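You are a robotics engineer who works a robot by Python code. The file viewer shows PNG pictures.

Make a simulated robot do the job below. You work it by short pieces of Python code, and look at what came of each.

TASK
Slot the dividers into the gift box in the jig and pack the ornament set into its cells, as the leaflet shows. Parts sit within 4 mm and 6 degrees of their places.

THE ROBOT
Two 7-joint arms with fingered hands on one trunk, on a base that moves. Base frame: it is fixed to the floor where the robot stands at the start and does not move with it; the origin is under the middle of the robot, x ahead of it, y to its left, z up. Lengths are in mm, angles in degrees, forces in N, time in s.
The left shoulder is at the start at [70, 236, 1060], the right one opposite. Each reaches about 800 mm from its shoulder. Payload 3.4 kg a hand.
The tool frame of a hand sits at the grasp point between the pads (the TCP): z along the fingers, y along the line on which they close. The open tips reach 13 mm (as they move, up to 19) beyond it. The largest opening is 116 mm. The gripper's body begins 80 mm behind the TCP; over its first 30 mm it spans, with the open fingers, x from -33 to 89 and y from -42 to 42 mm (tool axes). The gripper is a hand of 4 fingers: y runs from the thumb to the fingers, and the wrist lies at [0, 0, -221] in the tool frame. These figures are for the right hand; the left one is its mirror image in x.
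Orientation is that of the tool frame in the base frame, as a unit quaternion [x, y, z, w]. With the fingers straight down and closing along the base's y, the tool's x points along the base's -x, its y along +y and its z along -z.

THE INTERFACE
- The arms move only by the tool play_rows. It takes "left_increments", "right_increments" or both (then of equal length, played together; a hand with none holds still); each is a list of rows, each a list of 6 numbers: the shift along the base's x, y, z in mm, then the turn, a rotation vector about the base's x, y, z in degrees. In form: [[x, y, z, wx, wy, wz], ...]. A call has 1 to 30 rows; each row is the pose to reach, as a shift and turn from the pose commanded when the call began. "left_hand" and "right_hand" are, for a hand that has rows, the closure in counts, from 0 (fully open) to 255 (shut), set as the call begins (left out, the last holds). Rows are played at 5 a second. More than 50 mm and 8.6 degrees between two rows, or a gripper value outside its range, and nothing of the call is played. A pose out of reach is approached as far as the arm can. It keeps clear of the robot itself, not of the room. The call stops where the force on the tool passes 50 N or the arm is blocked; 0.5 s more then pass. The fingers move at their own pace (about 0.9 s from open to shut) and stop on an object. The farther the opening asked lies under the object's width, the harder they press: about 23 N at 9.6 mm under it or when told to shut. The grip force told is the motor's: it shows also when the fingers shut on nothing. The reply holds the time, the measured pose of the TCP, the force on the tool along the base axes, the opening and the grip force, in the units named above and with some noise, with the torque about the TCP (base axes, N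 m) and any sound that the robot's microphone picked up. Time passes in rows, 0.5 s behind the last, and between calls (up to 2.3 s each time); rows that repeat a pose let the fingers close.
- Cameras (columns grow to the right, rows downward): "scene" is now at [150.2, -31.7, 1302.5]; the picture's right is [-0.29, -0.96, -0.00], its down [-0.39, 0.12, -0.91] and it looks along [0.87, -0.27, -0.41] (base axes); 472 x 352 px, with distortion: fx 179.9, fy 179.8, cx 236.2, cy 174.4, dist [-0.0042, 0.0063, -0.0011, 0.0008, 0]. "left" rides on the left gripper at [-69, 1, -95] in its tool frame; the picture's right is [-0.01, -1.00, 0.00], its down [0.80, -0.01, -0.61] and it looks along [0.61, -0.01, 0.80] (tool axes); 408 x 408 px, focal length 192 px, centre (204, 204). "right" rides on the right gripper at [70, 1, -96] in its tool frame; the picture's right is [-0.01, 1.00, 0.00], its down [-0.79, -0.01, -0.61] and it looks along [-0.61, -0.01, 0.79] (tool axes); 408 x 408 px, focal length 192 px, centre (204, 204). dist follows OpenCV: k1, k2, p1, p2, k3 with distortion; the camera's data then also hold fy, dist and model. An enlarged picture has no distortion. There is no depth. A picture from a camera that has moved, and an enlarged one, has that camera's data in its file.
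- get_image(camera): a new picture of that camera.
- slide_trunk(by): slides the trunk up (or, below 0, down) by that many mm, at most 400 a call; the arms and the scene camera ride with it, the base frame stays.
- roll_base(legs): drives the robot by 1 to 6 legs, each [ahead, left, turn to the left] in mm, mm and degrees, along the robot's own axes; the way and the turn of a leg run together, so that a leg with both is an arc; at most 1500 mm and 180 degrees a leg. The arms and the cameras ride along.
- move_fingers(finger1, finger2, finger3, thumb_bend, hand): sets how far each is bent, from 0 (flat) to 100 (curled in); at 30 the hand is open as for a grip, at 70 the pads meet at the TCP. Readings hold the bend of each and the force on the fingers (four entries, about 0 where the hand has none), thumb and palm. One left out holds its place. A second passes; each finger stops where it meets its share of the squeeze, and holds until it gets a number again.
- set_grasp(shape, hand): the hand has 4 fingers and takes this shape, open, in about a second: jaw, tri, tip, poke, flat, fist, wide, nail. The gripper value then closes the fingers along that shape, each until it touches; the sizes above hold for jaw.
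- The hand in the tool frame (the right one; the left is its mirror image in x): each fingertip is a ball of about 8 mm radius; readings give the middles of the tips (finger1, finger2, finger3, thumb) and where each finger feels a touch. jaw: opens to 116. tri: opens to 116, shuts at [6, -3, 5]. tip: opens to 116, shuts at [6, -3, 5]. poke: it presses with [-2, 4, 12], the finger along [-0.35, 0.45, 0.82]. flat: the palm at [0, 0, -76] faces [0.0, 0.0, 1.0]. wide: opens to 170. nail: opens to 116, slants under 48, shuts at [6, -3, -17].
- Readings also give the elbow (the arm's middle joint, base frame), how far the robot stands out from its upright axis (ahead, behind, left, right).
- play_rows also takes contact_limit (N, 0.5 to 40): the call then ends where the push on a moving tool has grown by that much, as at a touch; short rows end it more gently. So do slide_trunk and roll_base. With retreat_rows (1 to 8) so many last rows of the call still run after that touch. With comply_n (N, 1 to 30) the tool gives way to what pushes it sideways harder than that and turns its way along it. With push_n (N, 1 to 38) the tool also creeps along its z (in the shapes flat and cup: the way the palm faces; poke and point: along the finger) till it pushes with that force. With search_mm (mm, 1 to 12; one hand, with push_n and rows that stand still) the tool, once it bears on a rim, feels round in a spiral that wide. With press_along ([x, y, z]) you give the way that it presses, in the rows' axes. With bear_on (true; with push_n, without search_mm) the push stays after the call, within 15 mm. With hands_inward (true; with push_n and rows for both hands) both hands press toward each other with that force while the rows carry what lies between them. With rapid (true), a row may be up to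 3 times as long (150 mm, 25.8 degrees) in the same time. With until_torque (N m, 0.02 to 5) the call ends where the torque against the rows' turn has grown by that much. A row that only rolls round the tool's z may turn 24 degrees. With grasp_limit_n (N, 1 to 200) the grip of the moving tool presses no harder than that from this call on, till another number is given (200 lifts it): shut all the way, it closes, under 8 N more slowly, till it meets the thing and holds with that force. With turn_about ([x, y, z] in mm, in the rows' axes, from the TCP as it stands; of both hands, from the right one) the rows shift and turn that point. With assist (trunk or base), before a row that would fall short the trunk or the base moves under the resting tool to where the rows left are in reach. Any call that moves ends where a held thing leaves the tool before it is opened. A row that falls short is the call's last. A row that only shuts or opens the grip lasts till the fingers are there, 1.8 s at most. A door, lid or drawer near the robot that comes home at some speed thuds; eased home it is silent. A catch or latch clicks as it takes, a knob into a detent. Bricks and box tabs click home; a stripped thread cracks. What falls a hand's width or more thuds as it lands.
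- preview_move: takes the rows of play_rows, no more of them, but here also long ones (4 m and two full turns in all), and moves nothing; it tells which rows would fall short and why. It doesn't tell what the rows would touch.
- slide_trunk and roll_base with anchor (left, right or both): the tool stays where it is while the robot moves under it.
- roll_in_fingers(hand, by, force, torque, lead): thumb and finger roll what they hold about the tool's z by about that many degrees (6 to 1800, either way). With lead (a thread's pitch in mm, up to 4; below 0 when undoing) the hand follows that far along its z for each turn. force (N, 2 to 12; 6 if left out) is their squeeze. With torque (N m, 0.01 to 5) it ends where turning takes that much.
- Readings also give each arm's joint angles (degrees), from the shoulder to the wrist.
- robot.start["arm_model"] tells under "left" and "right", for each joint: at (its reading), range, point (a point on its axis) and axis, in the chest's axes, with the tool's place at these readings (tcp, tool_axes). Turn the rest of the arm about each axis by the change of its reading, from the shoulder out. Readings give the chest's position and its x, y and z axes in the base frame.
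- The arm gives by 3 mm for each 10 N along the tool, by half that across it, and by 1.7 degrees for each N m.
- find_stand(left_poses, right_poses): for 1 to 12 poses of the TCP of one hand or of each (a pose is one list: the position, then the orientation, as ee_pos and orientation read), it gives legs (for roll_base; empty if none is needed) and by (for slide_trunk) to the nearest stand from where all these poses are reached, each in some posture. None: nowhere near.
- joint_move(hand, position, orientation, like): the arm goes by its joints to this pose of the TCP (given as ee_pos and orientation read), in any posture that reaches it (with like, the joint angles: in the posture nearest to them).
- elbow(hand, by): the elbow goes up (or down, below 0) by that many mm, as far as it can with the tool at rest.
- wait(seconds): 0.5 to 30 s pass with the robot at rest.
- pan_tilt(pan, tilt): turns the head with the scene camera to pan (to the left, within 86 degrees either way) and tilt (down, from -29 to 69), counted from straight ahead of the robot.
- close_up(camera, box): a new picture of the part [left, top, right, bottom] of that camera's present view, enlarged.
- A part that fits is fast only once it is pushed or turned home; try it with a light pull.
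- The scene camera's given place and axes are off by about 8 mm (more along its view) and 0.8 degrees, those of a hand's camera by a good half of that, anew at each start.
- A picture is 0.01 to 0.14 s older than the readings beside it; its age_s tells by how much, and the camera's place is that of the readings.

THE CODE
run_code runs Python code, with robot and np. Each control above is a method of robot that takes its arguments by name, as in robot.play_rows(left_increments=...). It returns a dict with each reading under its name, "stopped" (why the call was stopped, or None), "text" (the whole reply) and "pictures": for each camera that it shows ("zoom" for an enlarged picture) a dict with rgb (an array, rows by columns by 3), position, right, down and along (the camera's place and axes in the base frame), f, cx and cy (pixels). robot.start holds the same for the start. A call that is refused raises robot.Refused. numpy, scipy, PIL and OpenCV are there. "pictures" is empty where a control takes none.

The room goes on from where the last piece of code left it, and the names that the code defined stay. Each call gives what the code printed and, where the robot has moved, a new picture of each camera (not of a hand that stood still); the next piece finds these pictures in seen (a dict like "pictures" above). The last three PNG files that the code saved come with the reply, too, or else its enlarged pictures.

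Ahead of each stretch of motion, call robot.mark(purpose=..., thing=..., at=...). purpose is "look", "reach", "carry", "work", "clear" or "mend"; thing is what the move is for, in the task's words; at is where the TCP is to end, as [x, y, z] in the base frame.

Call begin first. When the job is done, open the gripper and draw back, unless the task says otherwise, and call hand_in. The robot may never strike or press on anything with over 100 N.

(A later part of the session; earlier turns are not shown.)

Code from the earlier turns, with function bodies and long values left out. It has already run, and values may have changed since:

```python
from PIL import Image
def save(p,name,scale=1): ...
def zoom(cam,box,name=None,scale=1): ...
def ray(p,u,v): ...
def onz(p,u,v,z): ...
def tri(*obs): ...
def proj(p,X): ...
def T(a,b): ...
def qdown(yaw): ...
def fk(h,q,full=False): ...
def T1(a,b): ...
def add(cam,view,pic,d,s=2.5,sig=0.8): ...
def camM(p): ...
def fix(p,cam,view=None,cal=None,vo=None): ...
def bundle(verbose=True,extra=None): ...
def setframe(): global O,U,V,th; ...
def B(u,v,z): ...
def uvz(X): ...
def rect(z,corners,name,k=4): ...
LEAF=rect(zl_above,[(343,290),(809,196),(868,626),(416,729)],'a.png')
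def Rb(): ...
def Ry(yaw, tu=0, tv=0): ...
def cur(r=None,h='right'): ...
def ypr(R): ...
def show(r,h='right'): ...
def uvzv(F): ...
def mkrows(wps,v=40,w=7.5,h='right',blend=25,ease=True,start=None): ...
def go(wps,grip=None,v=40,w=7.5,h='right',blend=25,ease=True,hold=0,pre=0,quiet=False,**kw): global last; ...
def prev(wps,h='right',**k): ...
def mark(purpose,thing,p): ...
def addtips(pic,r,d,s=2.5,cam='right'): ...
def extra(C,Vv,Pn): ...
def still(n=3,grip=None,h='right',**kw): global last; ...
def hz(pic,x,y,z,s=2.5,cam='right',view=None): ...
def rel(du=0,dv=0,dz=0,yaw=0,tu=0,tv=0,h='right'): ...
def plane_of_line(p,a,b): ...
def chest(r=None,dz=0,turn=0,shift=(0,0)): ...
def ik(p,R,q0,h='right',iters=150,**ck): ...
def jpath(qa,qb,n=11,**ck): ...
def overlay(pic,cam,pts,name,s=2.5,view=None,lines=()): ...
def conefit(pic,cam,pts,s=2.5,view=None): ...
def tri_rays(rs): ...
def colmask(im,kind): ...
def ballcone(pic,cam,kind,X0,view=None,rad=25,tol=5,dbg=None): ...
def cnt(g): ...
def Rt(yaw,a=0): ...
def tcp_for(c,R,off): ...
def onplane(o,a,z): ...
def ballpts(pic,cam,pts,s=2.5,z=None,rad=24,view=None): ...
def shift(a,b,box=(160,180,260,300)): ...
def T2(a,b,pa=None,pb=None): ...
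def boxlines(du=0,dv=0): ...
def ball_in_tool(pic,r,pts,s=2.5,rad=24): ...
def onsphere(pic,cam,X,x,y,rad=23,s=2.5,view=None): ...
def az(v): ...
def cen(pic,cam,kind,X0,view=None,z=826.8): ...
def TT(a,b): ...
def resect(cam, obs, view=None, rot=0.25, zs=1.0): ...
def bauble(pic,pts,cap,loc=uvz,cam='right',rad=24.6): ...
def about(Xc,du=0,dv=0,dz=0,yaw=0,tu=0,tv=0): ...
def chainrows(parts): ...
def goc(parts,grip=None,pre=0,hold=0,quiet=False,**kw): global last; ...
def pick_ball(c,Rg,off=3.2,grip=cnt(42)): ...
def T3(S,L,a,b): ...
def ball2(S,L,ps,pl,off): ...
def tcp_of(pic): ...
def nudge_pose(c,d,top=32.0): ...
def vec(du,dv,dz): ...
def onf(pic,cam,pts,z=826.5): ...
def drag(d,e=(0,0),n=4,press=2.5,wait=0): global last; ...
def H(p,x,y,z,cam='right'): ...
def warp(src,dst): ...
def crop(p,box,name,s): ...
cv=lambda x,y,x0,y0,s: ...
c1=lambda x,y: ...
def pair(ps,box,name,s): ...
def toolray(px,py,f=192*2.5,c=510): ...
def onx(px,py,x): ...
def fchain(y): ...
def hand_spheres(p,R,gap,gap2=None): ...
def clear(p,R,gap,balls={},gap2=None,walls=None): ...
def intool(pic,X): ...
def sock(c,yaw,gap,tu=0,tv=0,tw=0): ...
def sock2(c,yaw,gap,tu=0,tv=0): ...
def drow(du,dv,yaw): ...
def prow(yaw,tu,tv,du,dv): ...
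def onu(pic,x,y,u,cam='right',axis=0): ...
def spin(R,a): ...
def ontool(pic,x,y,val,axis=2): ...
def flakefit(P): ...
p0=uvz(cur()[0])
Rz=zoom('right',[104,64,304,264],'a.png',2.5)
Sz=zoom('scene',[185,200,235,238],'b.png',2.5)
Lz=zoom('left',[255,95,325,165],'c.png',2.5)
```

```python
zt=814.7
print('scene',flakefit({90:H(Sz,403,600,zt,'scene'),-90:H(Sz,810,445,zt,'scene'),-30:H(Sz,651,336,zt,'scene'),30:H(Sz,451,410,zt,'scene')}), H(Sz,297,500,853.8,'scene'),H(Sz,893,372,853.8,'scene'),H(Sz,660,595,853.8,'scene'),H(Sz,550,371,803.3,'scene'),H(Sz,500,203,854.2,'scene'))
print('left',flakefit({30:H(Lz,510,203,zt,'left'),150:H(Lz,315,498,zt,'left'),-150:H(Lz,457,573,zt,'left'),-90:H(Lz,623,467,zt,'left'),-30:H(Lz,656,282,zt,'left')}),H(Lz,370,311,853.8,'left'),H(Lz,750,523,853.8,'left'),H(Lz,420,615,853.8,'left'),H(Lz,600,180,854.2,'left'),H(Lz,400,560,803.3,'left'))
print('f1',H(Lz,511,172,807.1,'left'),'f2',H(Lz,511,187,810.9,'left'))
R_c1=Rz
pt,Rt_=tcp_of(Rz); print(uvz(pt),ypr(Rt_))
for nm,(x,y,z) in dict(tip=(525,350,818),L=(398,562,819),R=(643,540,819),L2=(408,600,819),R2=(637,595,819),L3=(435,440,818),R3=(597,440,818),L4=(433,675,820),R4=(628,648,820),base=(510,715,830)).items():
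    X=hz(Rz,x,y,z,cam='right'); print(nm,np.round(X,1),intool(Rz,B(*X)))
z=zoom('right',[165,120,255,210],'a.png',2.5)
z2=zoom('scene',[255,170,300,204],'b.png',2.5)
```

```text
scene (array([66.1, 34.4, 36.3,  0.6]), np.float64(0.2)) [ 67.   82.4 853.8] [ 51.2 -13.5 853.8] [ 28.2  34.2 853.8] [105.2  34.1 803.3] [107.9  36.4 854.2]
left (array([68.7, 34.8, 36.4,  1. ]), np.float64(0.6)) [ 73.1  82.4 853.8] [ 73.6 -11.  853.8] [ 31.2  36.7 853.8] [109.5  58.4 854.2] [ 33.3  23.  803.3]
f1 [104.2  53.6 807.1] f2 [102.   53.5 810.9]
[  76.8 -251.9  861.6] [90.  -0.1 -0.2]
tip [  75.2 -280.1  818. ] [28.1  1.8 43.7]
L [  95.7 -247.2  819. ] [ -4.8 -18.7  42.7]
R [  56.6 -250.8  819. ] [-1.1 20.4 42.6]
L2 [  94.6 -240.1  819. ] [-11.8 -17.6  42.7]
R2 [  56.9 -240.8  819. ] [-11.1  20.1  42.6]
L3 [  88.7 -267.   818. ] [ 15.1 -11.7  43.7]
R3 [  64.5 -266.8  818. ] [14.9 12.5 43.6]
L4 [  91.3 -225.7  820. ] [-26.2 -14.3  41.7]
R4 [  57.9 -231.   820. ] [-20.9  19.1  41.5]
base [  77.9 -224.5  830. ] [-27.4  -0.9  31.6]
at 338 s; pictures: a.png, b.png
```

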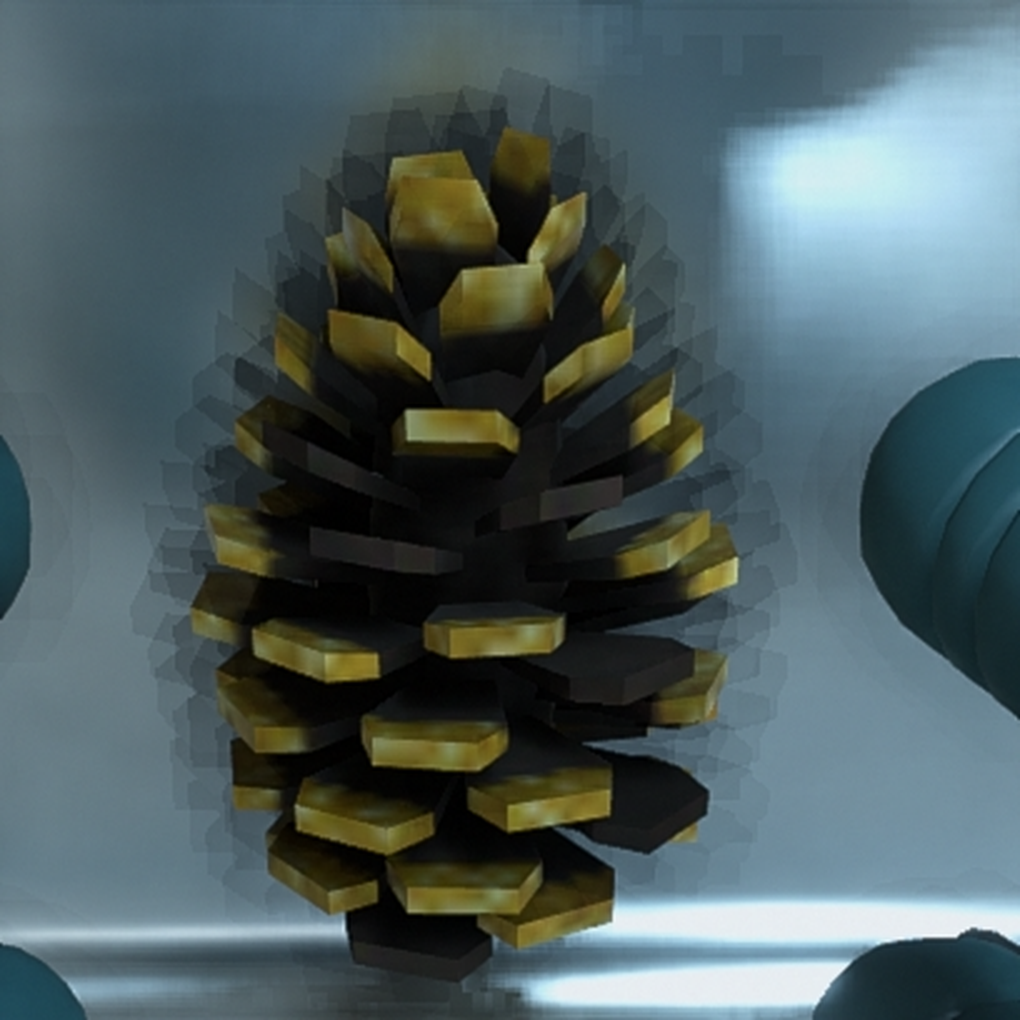

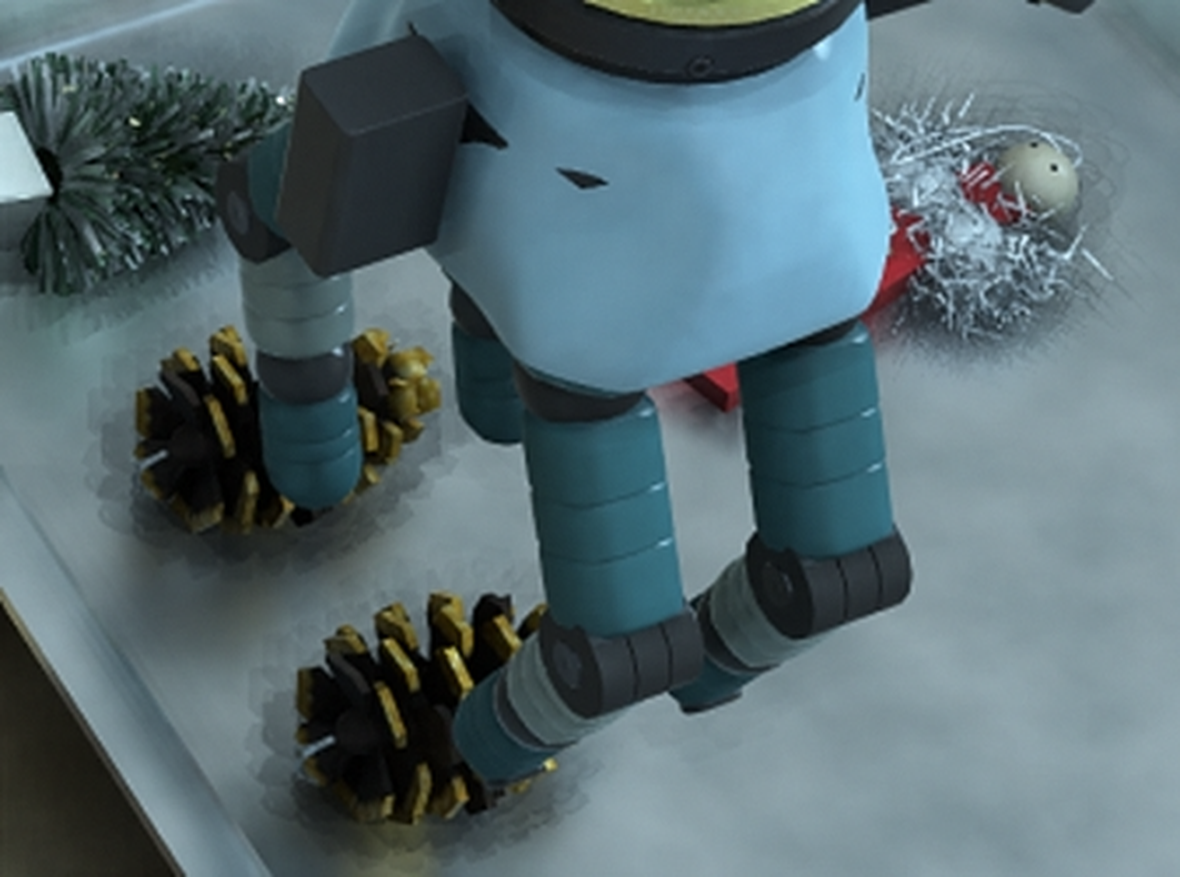

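```python
L_f3,S_f3=Lz,Sz
p0=uvz(cur()[0]); pt=uvz(tcp_of(R_c1)[0]); d=np.array([76.2,-249.8,826.5])-pt
go([(tuple(p0+[d[0],d[1],-12]),Ry(90)),(tuple(p0+d),Ry(90))],v=9,blend=4,contact_limit=2)
still(5,grip=255,grasp_limit_n=3)
Rz=zoom('right',[104,84,304,284],'a.png',2.5)
```

```text
t 339.9 uvz [  76.1 -249.6  825.8] yaw,tu,tv [90.3 -0.1  0.1] F [-0.1 -0.  -0.5] M [-43.  12.  10.] gap 43.4 grip 0.0 stop: None
   tips [[18.7, 29.8, 4.7], [-19.5, 30.0, 4.7], [-19.7, -30.2, 4.7], [17.6, -29.7, 4.9]] ff [0.0, 0.0, 0.0, 0.0, 0.0, 0.1] q [78.0, 93.0, -116.0, 93.0, -92.0, 52.0, 26.0] elb [-154.8 -326.7 1235.6]
    ["right joints allow a turn about the tool's z of: [140.0, -190.0]"]
t 342.1 uvz [  76.3 -249.7  825.7] yaw,tu,tv [90.3 -0.1  0.1] F [0.3 0.1 0.7] M [16. 23.  0.] gap 20.5 grip 3.0 stop: None
   tips [[18.8, 17.9, 4.6], [-19.6, 20.1, 5.6], [-19.2, -21.1, 4.5], [17.7, -17.2, 4.6]] ff [2.6, 3.3, 3.4, 0.1, 2.5, 0.0] q [78.0, 93.0, -116.0, 93.0, -92.0, 52.0, 26.0] elb [-154.8 -326.7 1235.6]
    ["right joints allow a turn about the tool's z of: [140.0, -190.0]", 'right_mean force: [-0.04, -0.12, 0.01]', 'right_touch: [[15.9, 11.2, 4.5], [-16.0, 15.3, 4.1], [-15.4, -15.9, 4.9], [16.1, -11.8, 3.7]]']
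at 342 s; pictures: scene, right, a.png
```

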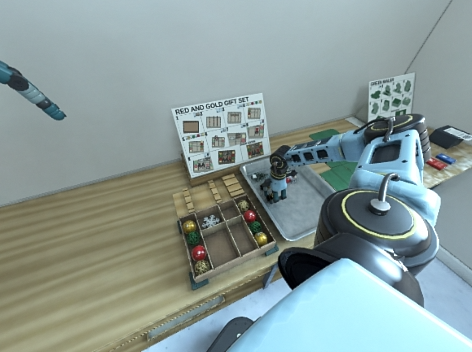

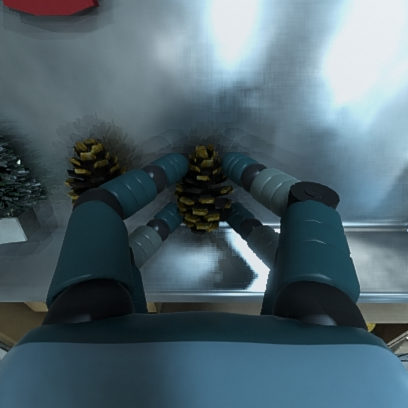

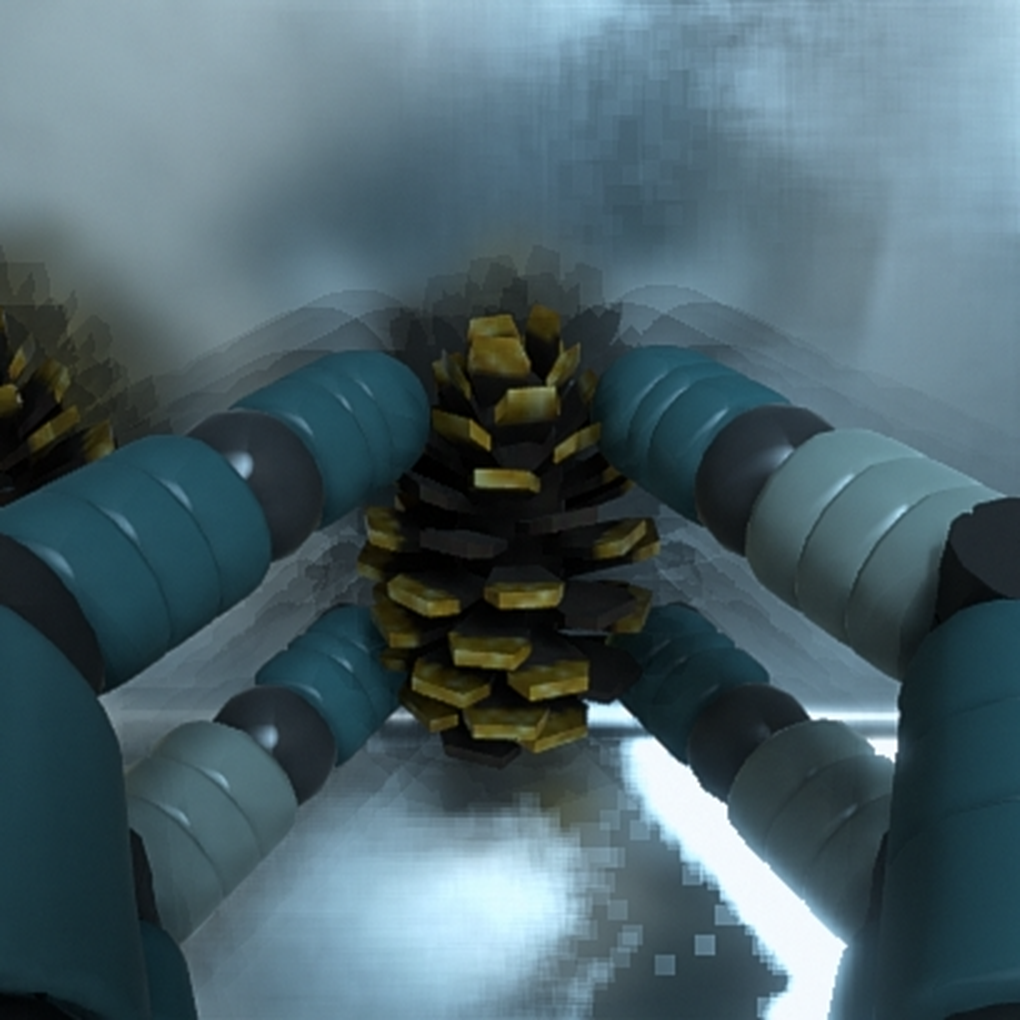

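```python
R_c1g=Rz
p0=uvz(cur()[0])
mark('carry','first pine cone',(87.3,-46,871))
go([((p0[0],p0[1],860),Ry(90)),((p0[0]+1,p0[1]+10,900),Ry(90)),((87,-62,900),Ry(90)),((87,-46,890),Ry(90)),((87,-46,877),Ry(90))],v=22,blend=12,hold=1)
Rz=zoom('right',[104,84,304,284],'a.png',2.5)
Sz=zoom('scene',[205,185,255,223],'b.png',2.5)
Lz=zoom('left',[290,110,360,180],'c.png',2.5)
```

```text
t 345.7 uvz [ 87.4 -47.4 877. ] yaw,tu,tv [89.6  0.3 -0.2] F [ 0.1 -0.3 -0.5] M [-20.  -4.   0.] gap 20.5 grip 3.6 stop: None
   tips [[18.8, 17.9, 4.6], [-18.6, 20.2, 5.3], [-19.2, -21.1, 4.5], [17.7, -17.2, 4.6]] ff [3.0, 2.8, 3.1, 0.1, 2.7, 0.1] q [83.0, 73.0, -110.0, 106.0, -100.0, 65.0, 60.0] elb [ -80.3 -269.4 1234.3]
    ["right joints allow a turn about the tool's z of: [110.0, -230.0]", 'right_touch: [[16.3, 10.3, 5.1], [-15.5, 14.8, 4.6], [-16.0, -14.8, 4.8], [16.0, -10.8, 4.3]]']
at 346 s; pictures: scene, right, a.png, b.png, c.png
```

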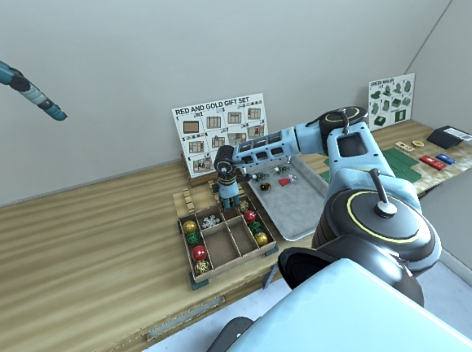

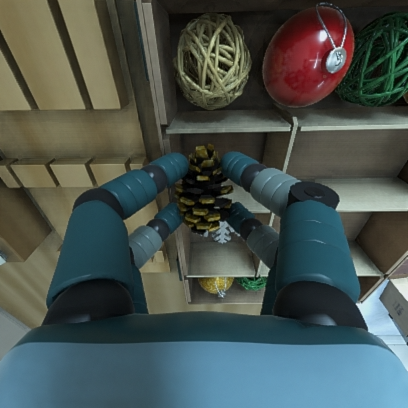

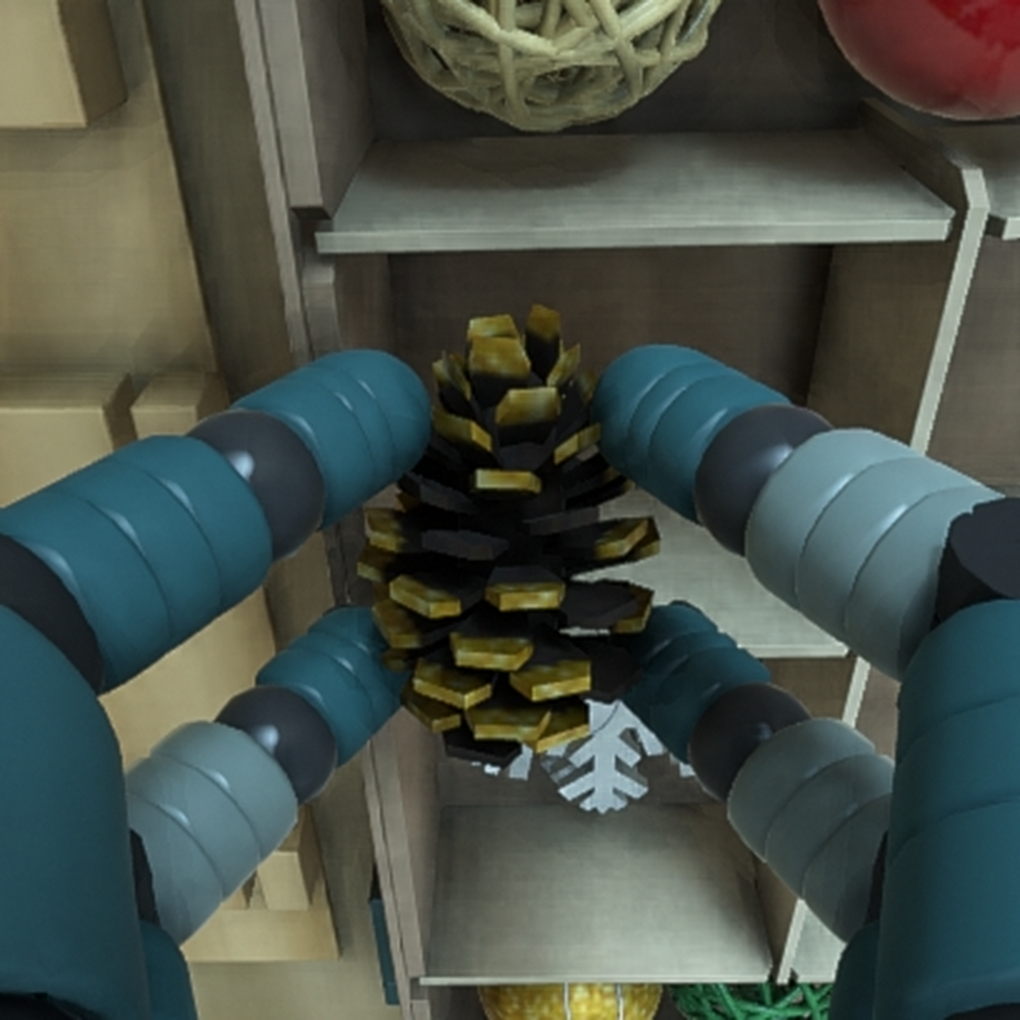

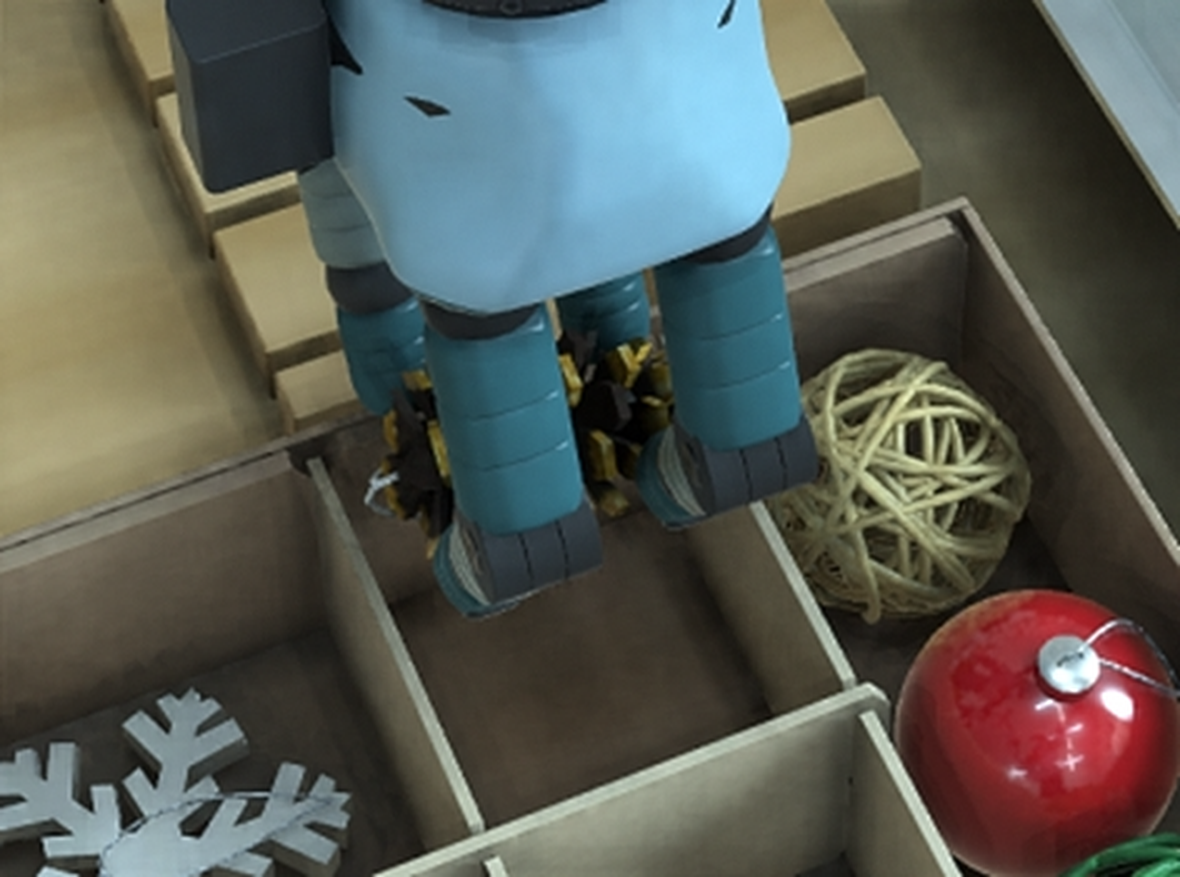

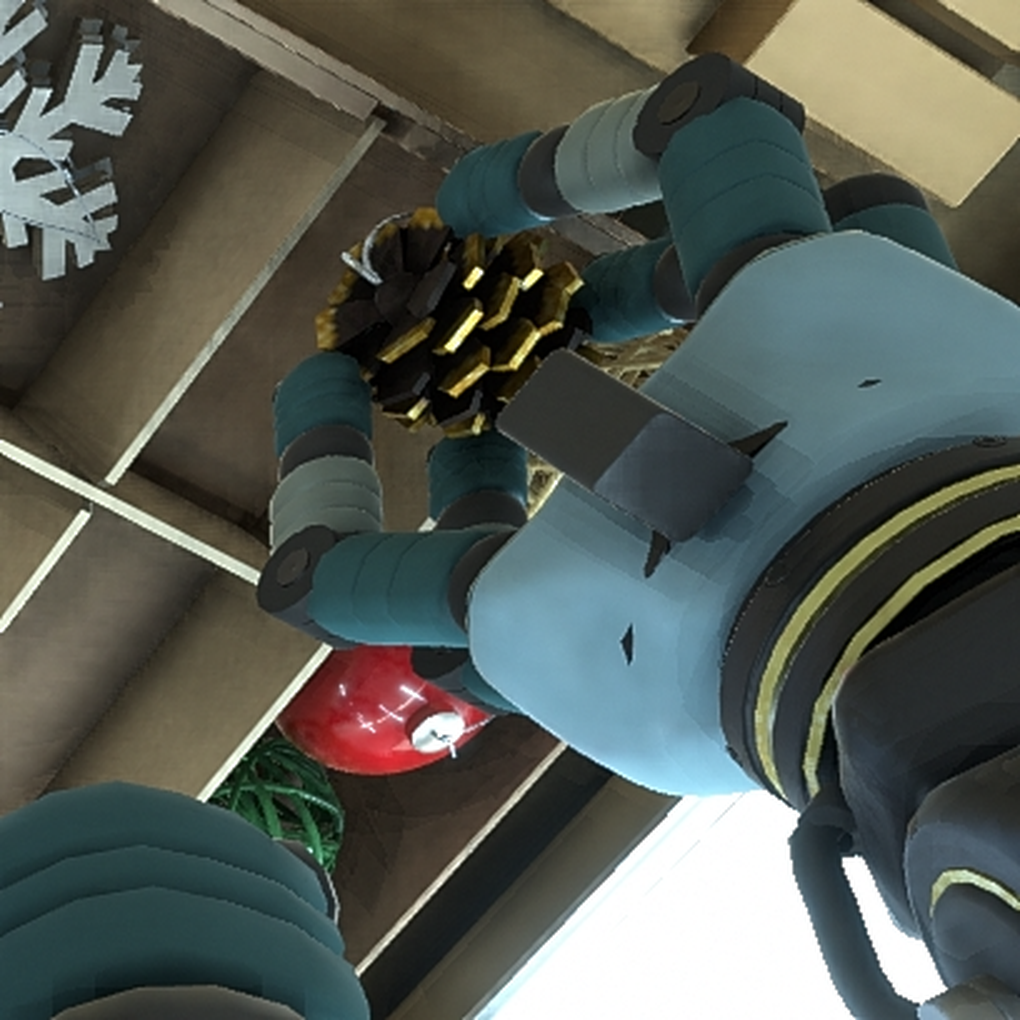

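```python
pt,Rt_=tcp_of(Rz); print(uvz(pt),ypr(Rt_))
for nm,(x,y,z) in dict(tip1=(542,305,10),tip2=(492,316,6),L=(358,568,4.5),R=(661,545,4.5),L2=(372,610,4.5),R2=(654,597,4.5),L3=(432,365,4.5),R3=(581,350,4.5),base=(500,767,-4)).items(): print(nm,ontool(Rz,x,y,z))
for nm,(x,y,z) in dict(d3a=(330,253,853.8),d3b=(940,240,853.8),d3base=(620,133,803.3),liner1=(324,205,854.2),liner2=(336,330,854.2),liner3=(424,975,854.2),linerbase=(388,270,803.3),linerbase2=(440,803,803.3),cross1=(946,300,853.8),cross2=(843,720,853.8),crossbase=(832,250,803.3),crossbase2=(808,400,803.3),d2=(800,651,853.8),d2base=(680,515,803.3)).items(): print(nm,H(Rz,x,y,z))
print('flake',H(Rz,602,813,814.7))
print(T3(Sz,Lz,(368,493),(345,257)), T3(Sz,Lz,(418,490),(395,293)))
Image.fromarray(LEAF.astype(np.uint8)[40:400,640:950]).resize((930,1080),Image.LANCZOS).save('a.png')
```

```text
[ 87.4 -44.6 878.3] [89.9  0.5 -0.3]
tip1 (array([32.1,  3.4, 10. ]), array([ 83.9, -76.6, 868. ]))
tip2 (array([32.4, -2.1,  6. ]), array([ 89.4, -77. , 872. ]))
L (array([  0.5, -19.7,   4.5]), array([107.1, -45.1, 873.9]))
R (array([ 3.7, 18.3,  4.5]), array([ 69.1, -48.2, 873.7]))
L2 (array([ -6.1, -18.6,   4.5]), array([106. , -38.5, 873.9]))
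R2 (array([-4.4, 18.1,  4.5]), array([ 69.3, -40.2, 873.7]))
L3 (array([27.5, -8.7,  4.5]), array([ 96.1, -72.1, 873.6]))
R3 (array([29.1,  7.6,  4.5]), array([ 79.8, -73.6, 873.5]))
base (array([-26.7,  -2.1,  -4. ]), array([ 89.5, -18. , 882.5]))
d3a [109.6 -78.1 853.8]
d3b [ 35.6 -78.8 853.8]
d3base [ 70.2 -80.7 803.3]
liner1 [109.5 -83.8 854.2]
liner2 [110.  -68.5 854.2]
liner3 [108.5  77.3 854.2]
linerbase [109.6 -59.2 803.3]
linerbase2 [108.4  79.2 803.3]
cross1 [ 33.  -71.5 853.8]
cross2 [ 31.9   1.2 853.8]
crossbase [ 32.8 -61.8 803.3]
crossbase2 [ 32.1 -33.8 803.3]
d2 [ 41.7 -14.2 853.8]
d2base [ 54.   -8.5 803.3]
flake [ 67.3  70.1 814.7]
(array([ 992.2, -257.3,  866.2]), [0.3, 0.3]) (array([ 988.2, -266.3,  868.4]), [2.2, 2.2])
at 346 s; pictures: a.png
```

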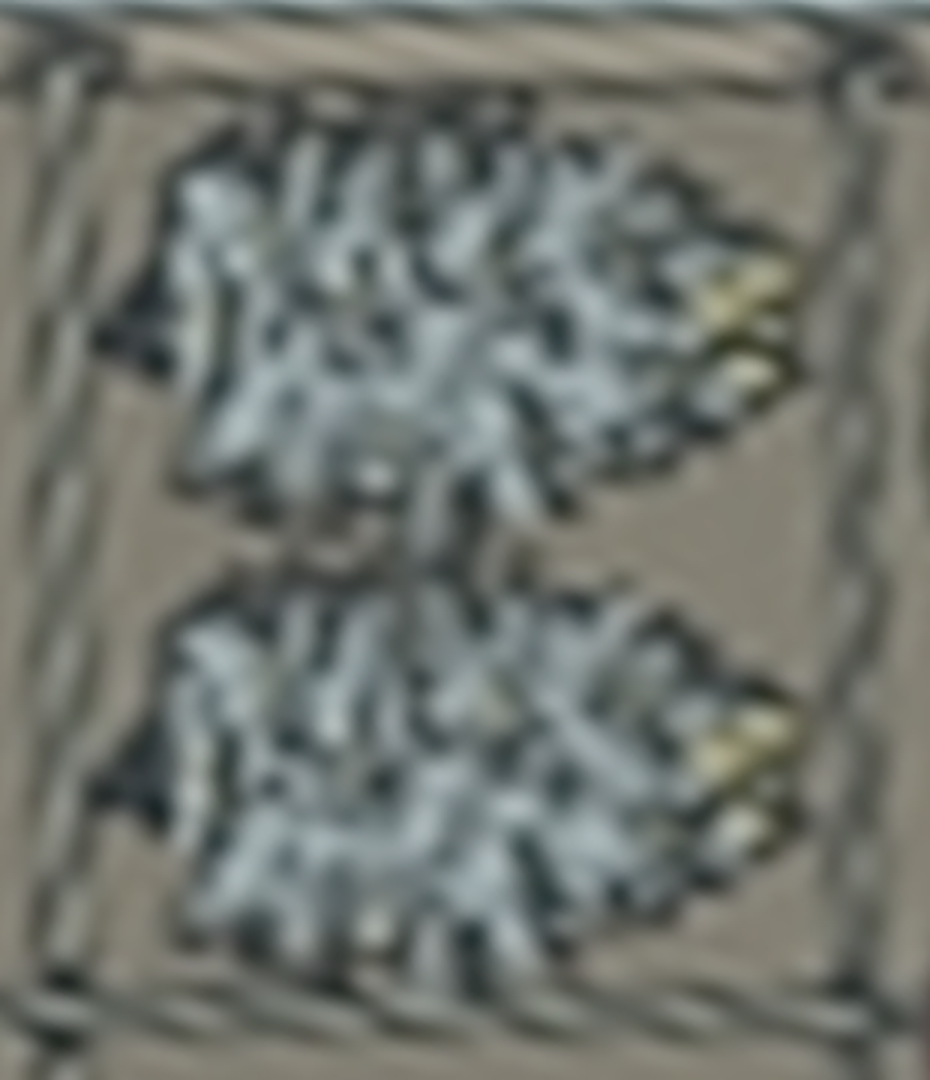

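```python
print(uvz(np.array([992.2,-257.3,866.2])))
go([rel(du=1.8,dv=2.0,dz=-6.2,yaw=1.4)],v=3,hold=1)
Rz=zoom('right',[104,84,304,284],'a.png',2.5)
pt,Rt_=tcp_of(Rz); print(uvz(pt),ypr(Rt_))
```

```text
[ 89.5 -16.2 866.2]
t 346.8 uvz [ 88.1 -42.5 871.2] yaw,tu,tv [91.3  0.2 -0.5] F [ 0.4  0.8 -0.1] M [ 6. 22. 20.] gap 20.5 grip 3.2 stop: None
   tips [[18.8, 17.9, 4.6], [-18.6, 20.2, 5.3], [-19.2, -21.1, 4.5], [17.7, -17.2, 4.6]] ff [3.0, 2.8, 3.1, 0.0, 2.5, 0.0] q [83.0, 72.0, -110.0, 105.0, -101.0, 64.0, 59.0] elb [ -74.2 -264.4 1227.9]
    ["right joints allow a turn about the tool's z of: [110.0, -230.0]", 'right_touch: [[15.3, 10.7, 5.2], [-16.0, 15.5, 5.1], [-15.7, -14.2, 4.7], [16.2, -12.0, 4.1]]']
[ 89.4 -43.3 872.6] [91.3  0.3 -0.5]
at 347 s; pictures: scene, right, a.png
```

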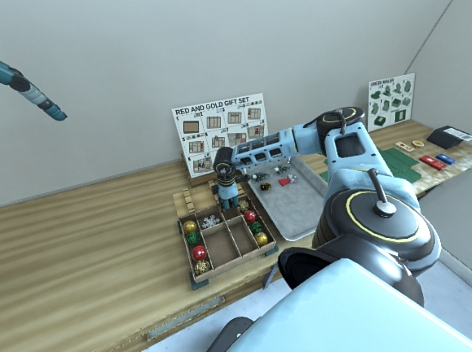

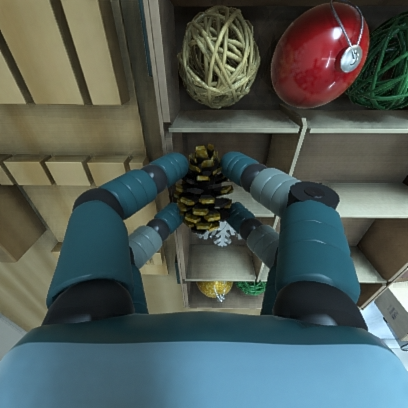

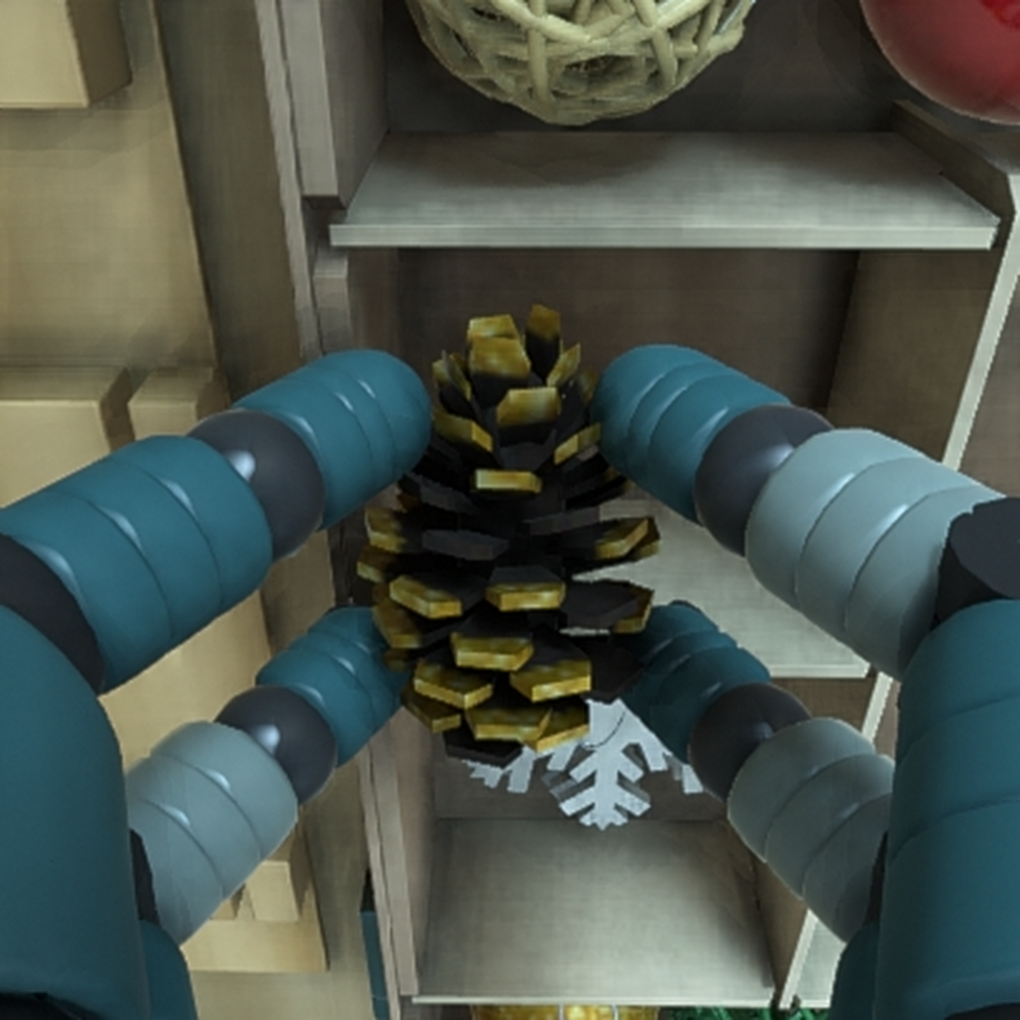

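```python
for nm,(x,y,z) in dict(tip2=(492,316,6),L=(358,568,4.5),R=(661,545,4.5)).items(): print(nm,ontool(Rz,x,y,z))
w={}
for nm,(x,y,z) in dict(d3a=(340,246,853.8),d3b=(985,248,853.8),liner1=(338,195,854.2),liner2=(351,340,854.2),liner3=(416,995,854.2),cross1=(990,300,853.8),cross2=(858,740,853.8)).items(): w[nm]=H(Rz,x,y,z); print(nm,w[nm])
gap_=np.interp(-44,[w['liner2'][1],w['liner3'][1]],[w['liner2'][0],w['liner3'][0]])-ontool(Rz,358,568,4.5)[1][0]; print('gap',gap_)
if 0<gap_<2.2:
    mark('clear','first pine cone',(89,-44,895))
    still(3,grip=cnt(34))
    Rz=zoom('right',[104,84,304,284],'a.png',2.5)
    Lz=zoom('left',[290,110,360,180],'c.png',2.5)
```

```text
tip2 (array([32.4, -2.1,  6. ]), array([ 92.3, -75.6, 866.4]))
L (array([  0.5, -19.7,   4.5]), array([109.2, -43.3, 868.2]))
R (array([ 3.7, 18.3,  4.5]), array([ 71.2, -47.3, 867.9]))
d3a [110.3 -78.8 853.8]
d3b [ 35.7 -79.8 853.8]
liner1 [110.  -84.6 854.2]
liner2 [110.  -67.7 854.2]
liner3 [108.7  77.1 854.2]
cross1 [ 33.2 -73.7 853.8]
cross2 [ 32.3  -0.3 853.8]
gap 0.5872237569060701
t 348.1 uvz [ 88.2 -42.3 871.3] yaw,tu,tv [91.3  0.2 -0.5] F [-0.1 -0.9  0.5] M [-12.   8. -10.] gap 33.6 grip 0.0 stop: None
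   tips [[18.7, 25.2, 5.3], [-19.3, 25.9, 5.8], [-19.0, -25.1, 5.3], [17.7, -24.8, 5.7]] ff [0.0, 0.1, 0.0, 0.0, 0.1, 0.0] q [83.0, 72.0, -110.0, 105.0, -100.0, 64.0, 59.0] elb [ -74.2 -264.4 1227.9]
    ["right joints allow a turn about the tool's z of: [110.0, -230.0]", 'right_mean force: [0.09, -0.06, 0.12]']
at 348 s; pictures: scene, right, a.png, c.png
```

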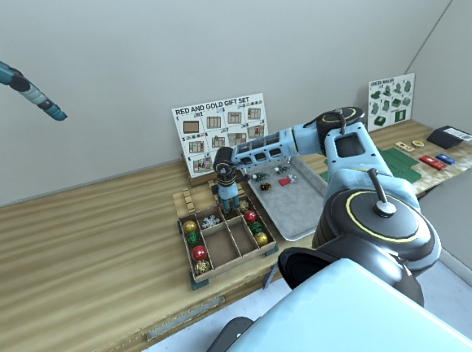

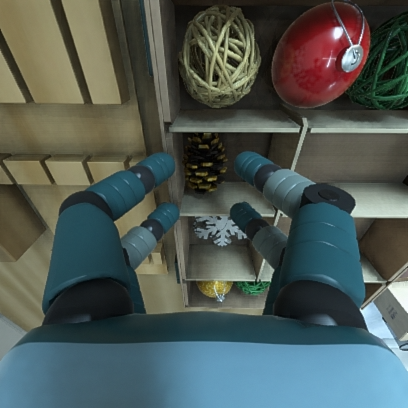

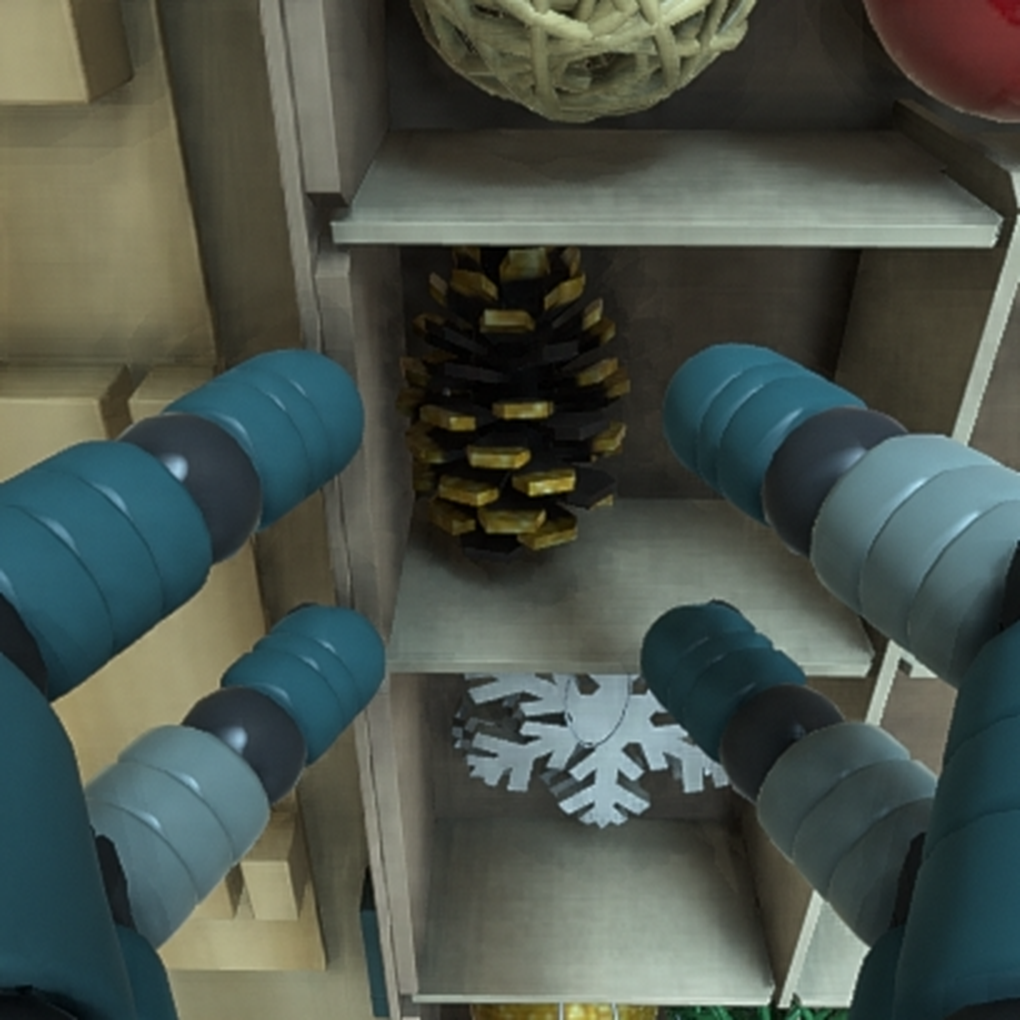

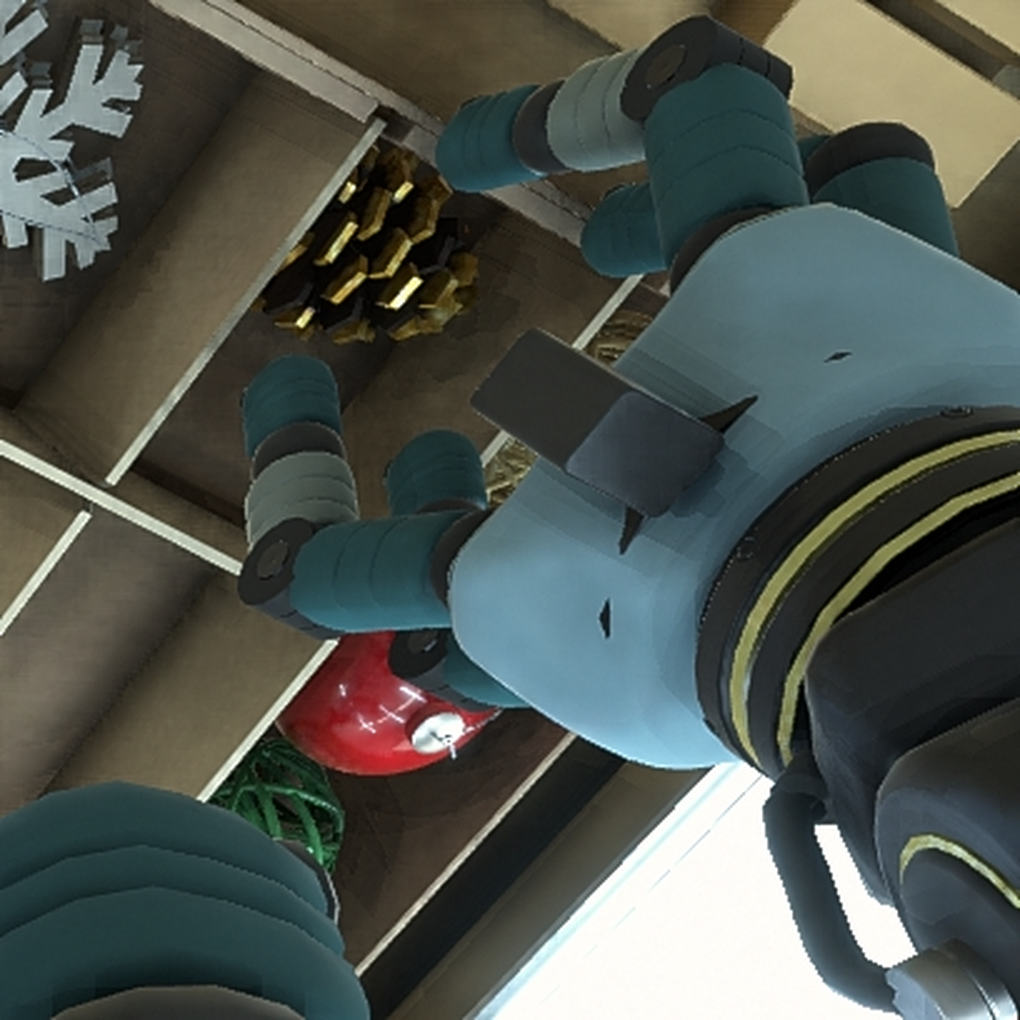

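```python
R_c1p=Rz
def tri2(pa,a,pb,b,ca='right',cb='right'):
    X,e=tri((fix(pa,ca),a[0]/2.5,a[1]/2.5),(fix(pb,cb),b[0]/2.5,b[1]/2.5)); return uvz(X),e
mk={'A':((518,478),(506,479),(506,321)),'B':((533,570),(524,594),(522,409)),'C':((508,620),(490,651),(497,457)),'D':((521,685),(505,723),(511,520)),'E':((534,418),(526,404),(524,263))}
for k,(a,b,c) in mk.items():
    X,e=tri2(R_c1,a,R_c1g,b); print(k,np.round(X,1),e)
ZZ=dict(A=836.5,B=839.5,C=839,D=835,E=830)
for k,(a,b,c) in mk.items():
    x0=H(R_c1,*a,ZZ[k]); x1=H(R_c1p,*c,ZZ[k]+1.3); print(k,x0,x1,np.round(x1-x0,1))
print(H(Rz,397,400,822.3),H(Rz,631,380,822.3),H(R_c1,398,562,821),H(R_c1,643,540,821))
for nm,(x,y,z) in dict(d3a=(340,244,853.8),d3b=(985,246,853.8),liner2=(353,340,854.2),liner3=(416,995,854.2),cross1=(992,300,853.8),d2base=(680,499,803.3),d2=(500,673,853.8),linerbase=(401,255,803.3),crossbase=(860,252,803.3)).items(): print(nm,H(Rz,x,y,z))
print('cone2',H(R_c1,50,335,818),)
```

```text
A [  76.8 -266.   829.5] [0.5, 0.5]
B [  74.8 -254.3  835. ] [0.6, 0.6]
C [  78.6 -246.3  835.3] [0.7, 0.7]
D [  76.9 -233.8  834.4] [0.8, 0.8]
E [  74.6 -273.3  826. ] [0.6, 0.6]
A [  76.2 -269.   836.5] [ 91.2 -63.9 837.8] [ 15.  205.1   1.3]
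B [  74.3 -256.8  839.5] [ 88.8 -52.1 840.8] [ 14.5 204.7   1.3]
C [  77.8 -248.5  839. ] [ 92.3 -44.1 840.3] [ 14.5 204.4   1.3]
D [  76.  -234.1  835. ] [ 90.1 -30.6 836.3] [ 14.1 203.5   1.3]
E [  74.1 -274.7  830. ] [ 88.9 -69.8 831.3] [ 14.8 204.9   1.3]
[109.  -44.4 822.3] [ 71.3 -48.5 822.3] [  95.4 -248.2  821. ] [  56.9 -251.8  821. ]
d3a [110.4 -78.9 853.8]
d3b [ 35.8 -79.8 853.8]
liner2 [109.8 -67.5 854.2]
liner3 [108.8  77.4 854.2]
cross1 [ 33.1 -73.6 853.8]
d2base [ 57.1 -15.3 803.3]
d2 [ 91.4 -13.3 853.8]
linerbase [109.3 -61.7 803.3]
crossbase [ 32.9 -63.4 803.3]
cone2 [ 141.9 -282.8  818. ]
at 348 s; pictures: none, as the robot has not moved
```

```python
p0=uvz(cur()[0])
mark('reach','second pine cone',(141.3,-252.5,826))
go([((p0[0]+1,p0[1]-4,897),Ry(91)),((139,-240,897),Ry(90)),((141.3,-252.5,861),Ry(90))],grip=cnt(35),v=34,blend=16)
Rz=zoom('right',[104,64,304,264],'a.png',2.5)
Sz=zoom('scene',[205,185,255,223],'b.png',2.5)
Lz=zoom('left',[290,110,360,180],'c.png',2.5)
```

```text
t 350.7 uvz [ 141.4 -255.2  861.8] yaw,tu,tv [89.9 -0.3  0.1] F [ 0.7 -0.4 -0.1] M [ -2.  10. -20.] gap 33.7 grip 0.0 stop: None
   tips [[18.5, 25.8, 4.9], [-19.0, 24.2, 5.8], [-19.0, -25.1, 5.3], [17.7, -24.8, 5.7]] ff [0.1, 0.1, 0.1, 0.1, 0.1, 0.1] q [77.0, 85.0, -107.0, 80.0, -86.0, 60.0, 18.0] elb [-120.9 -306.8 1234.2]
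    ["right joints allow a turn about the tool's z of: [150.0, -190.0]"]
at 351 s; pictures: scene, right, a.png, b.png, c.png
```

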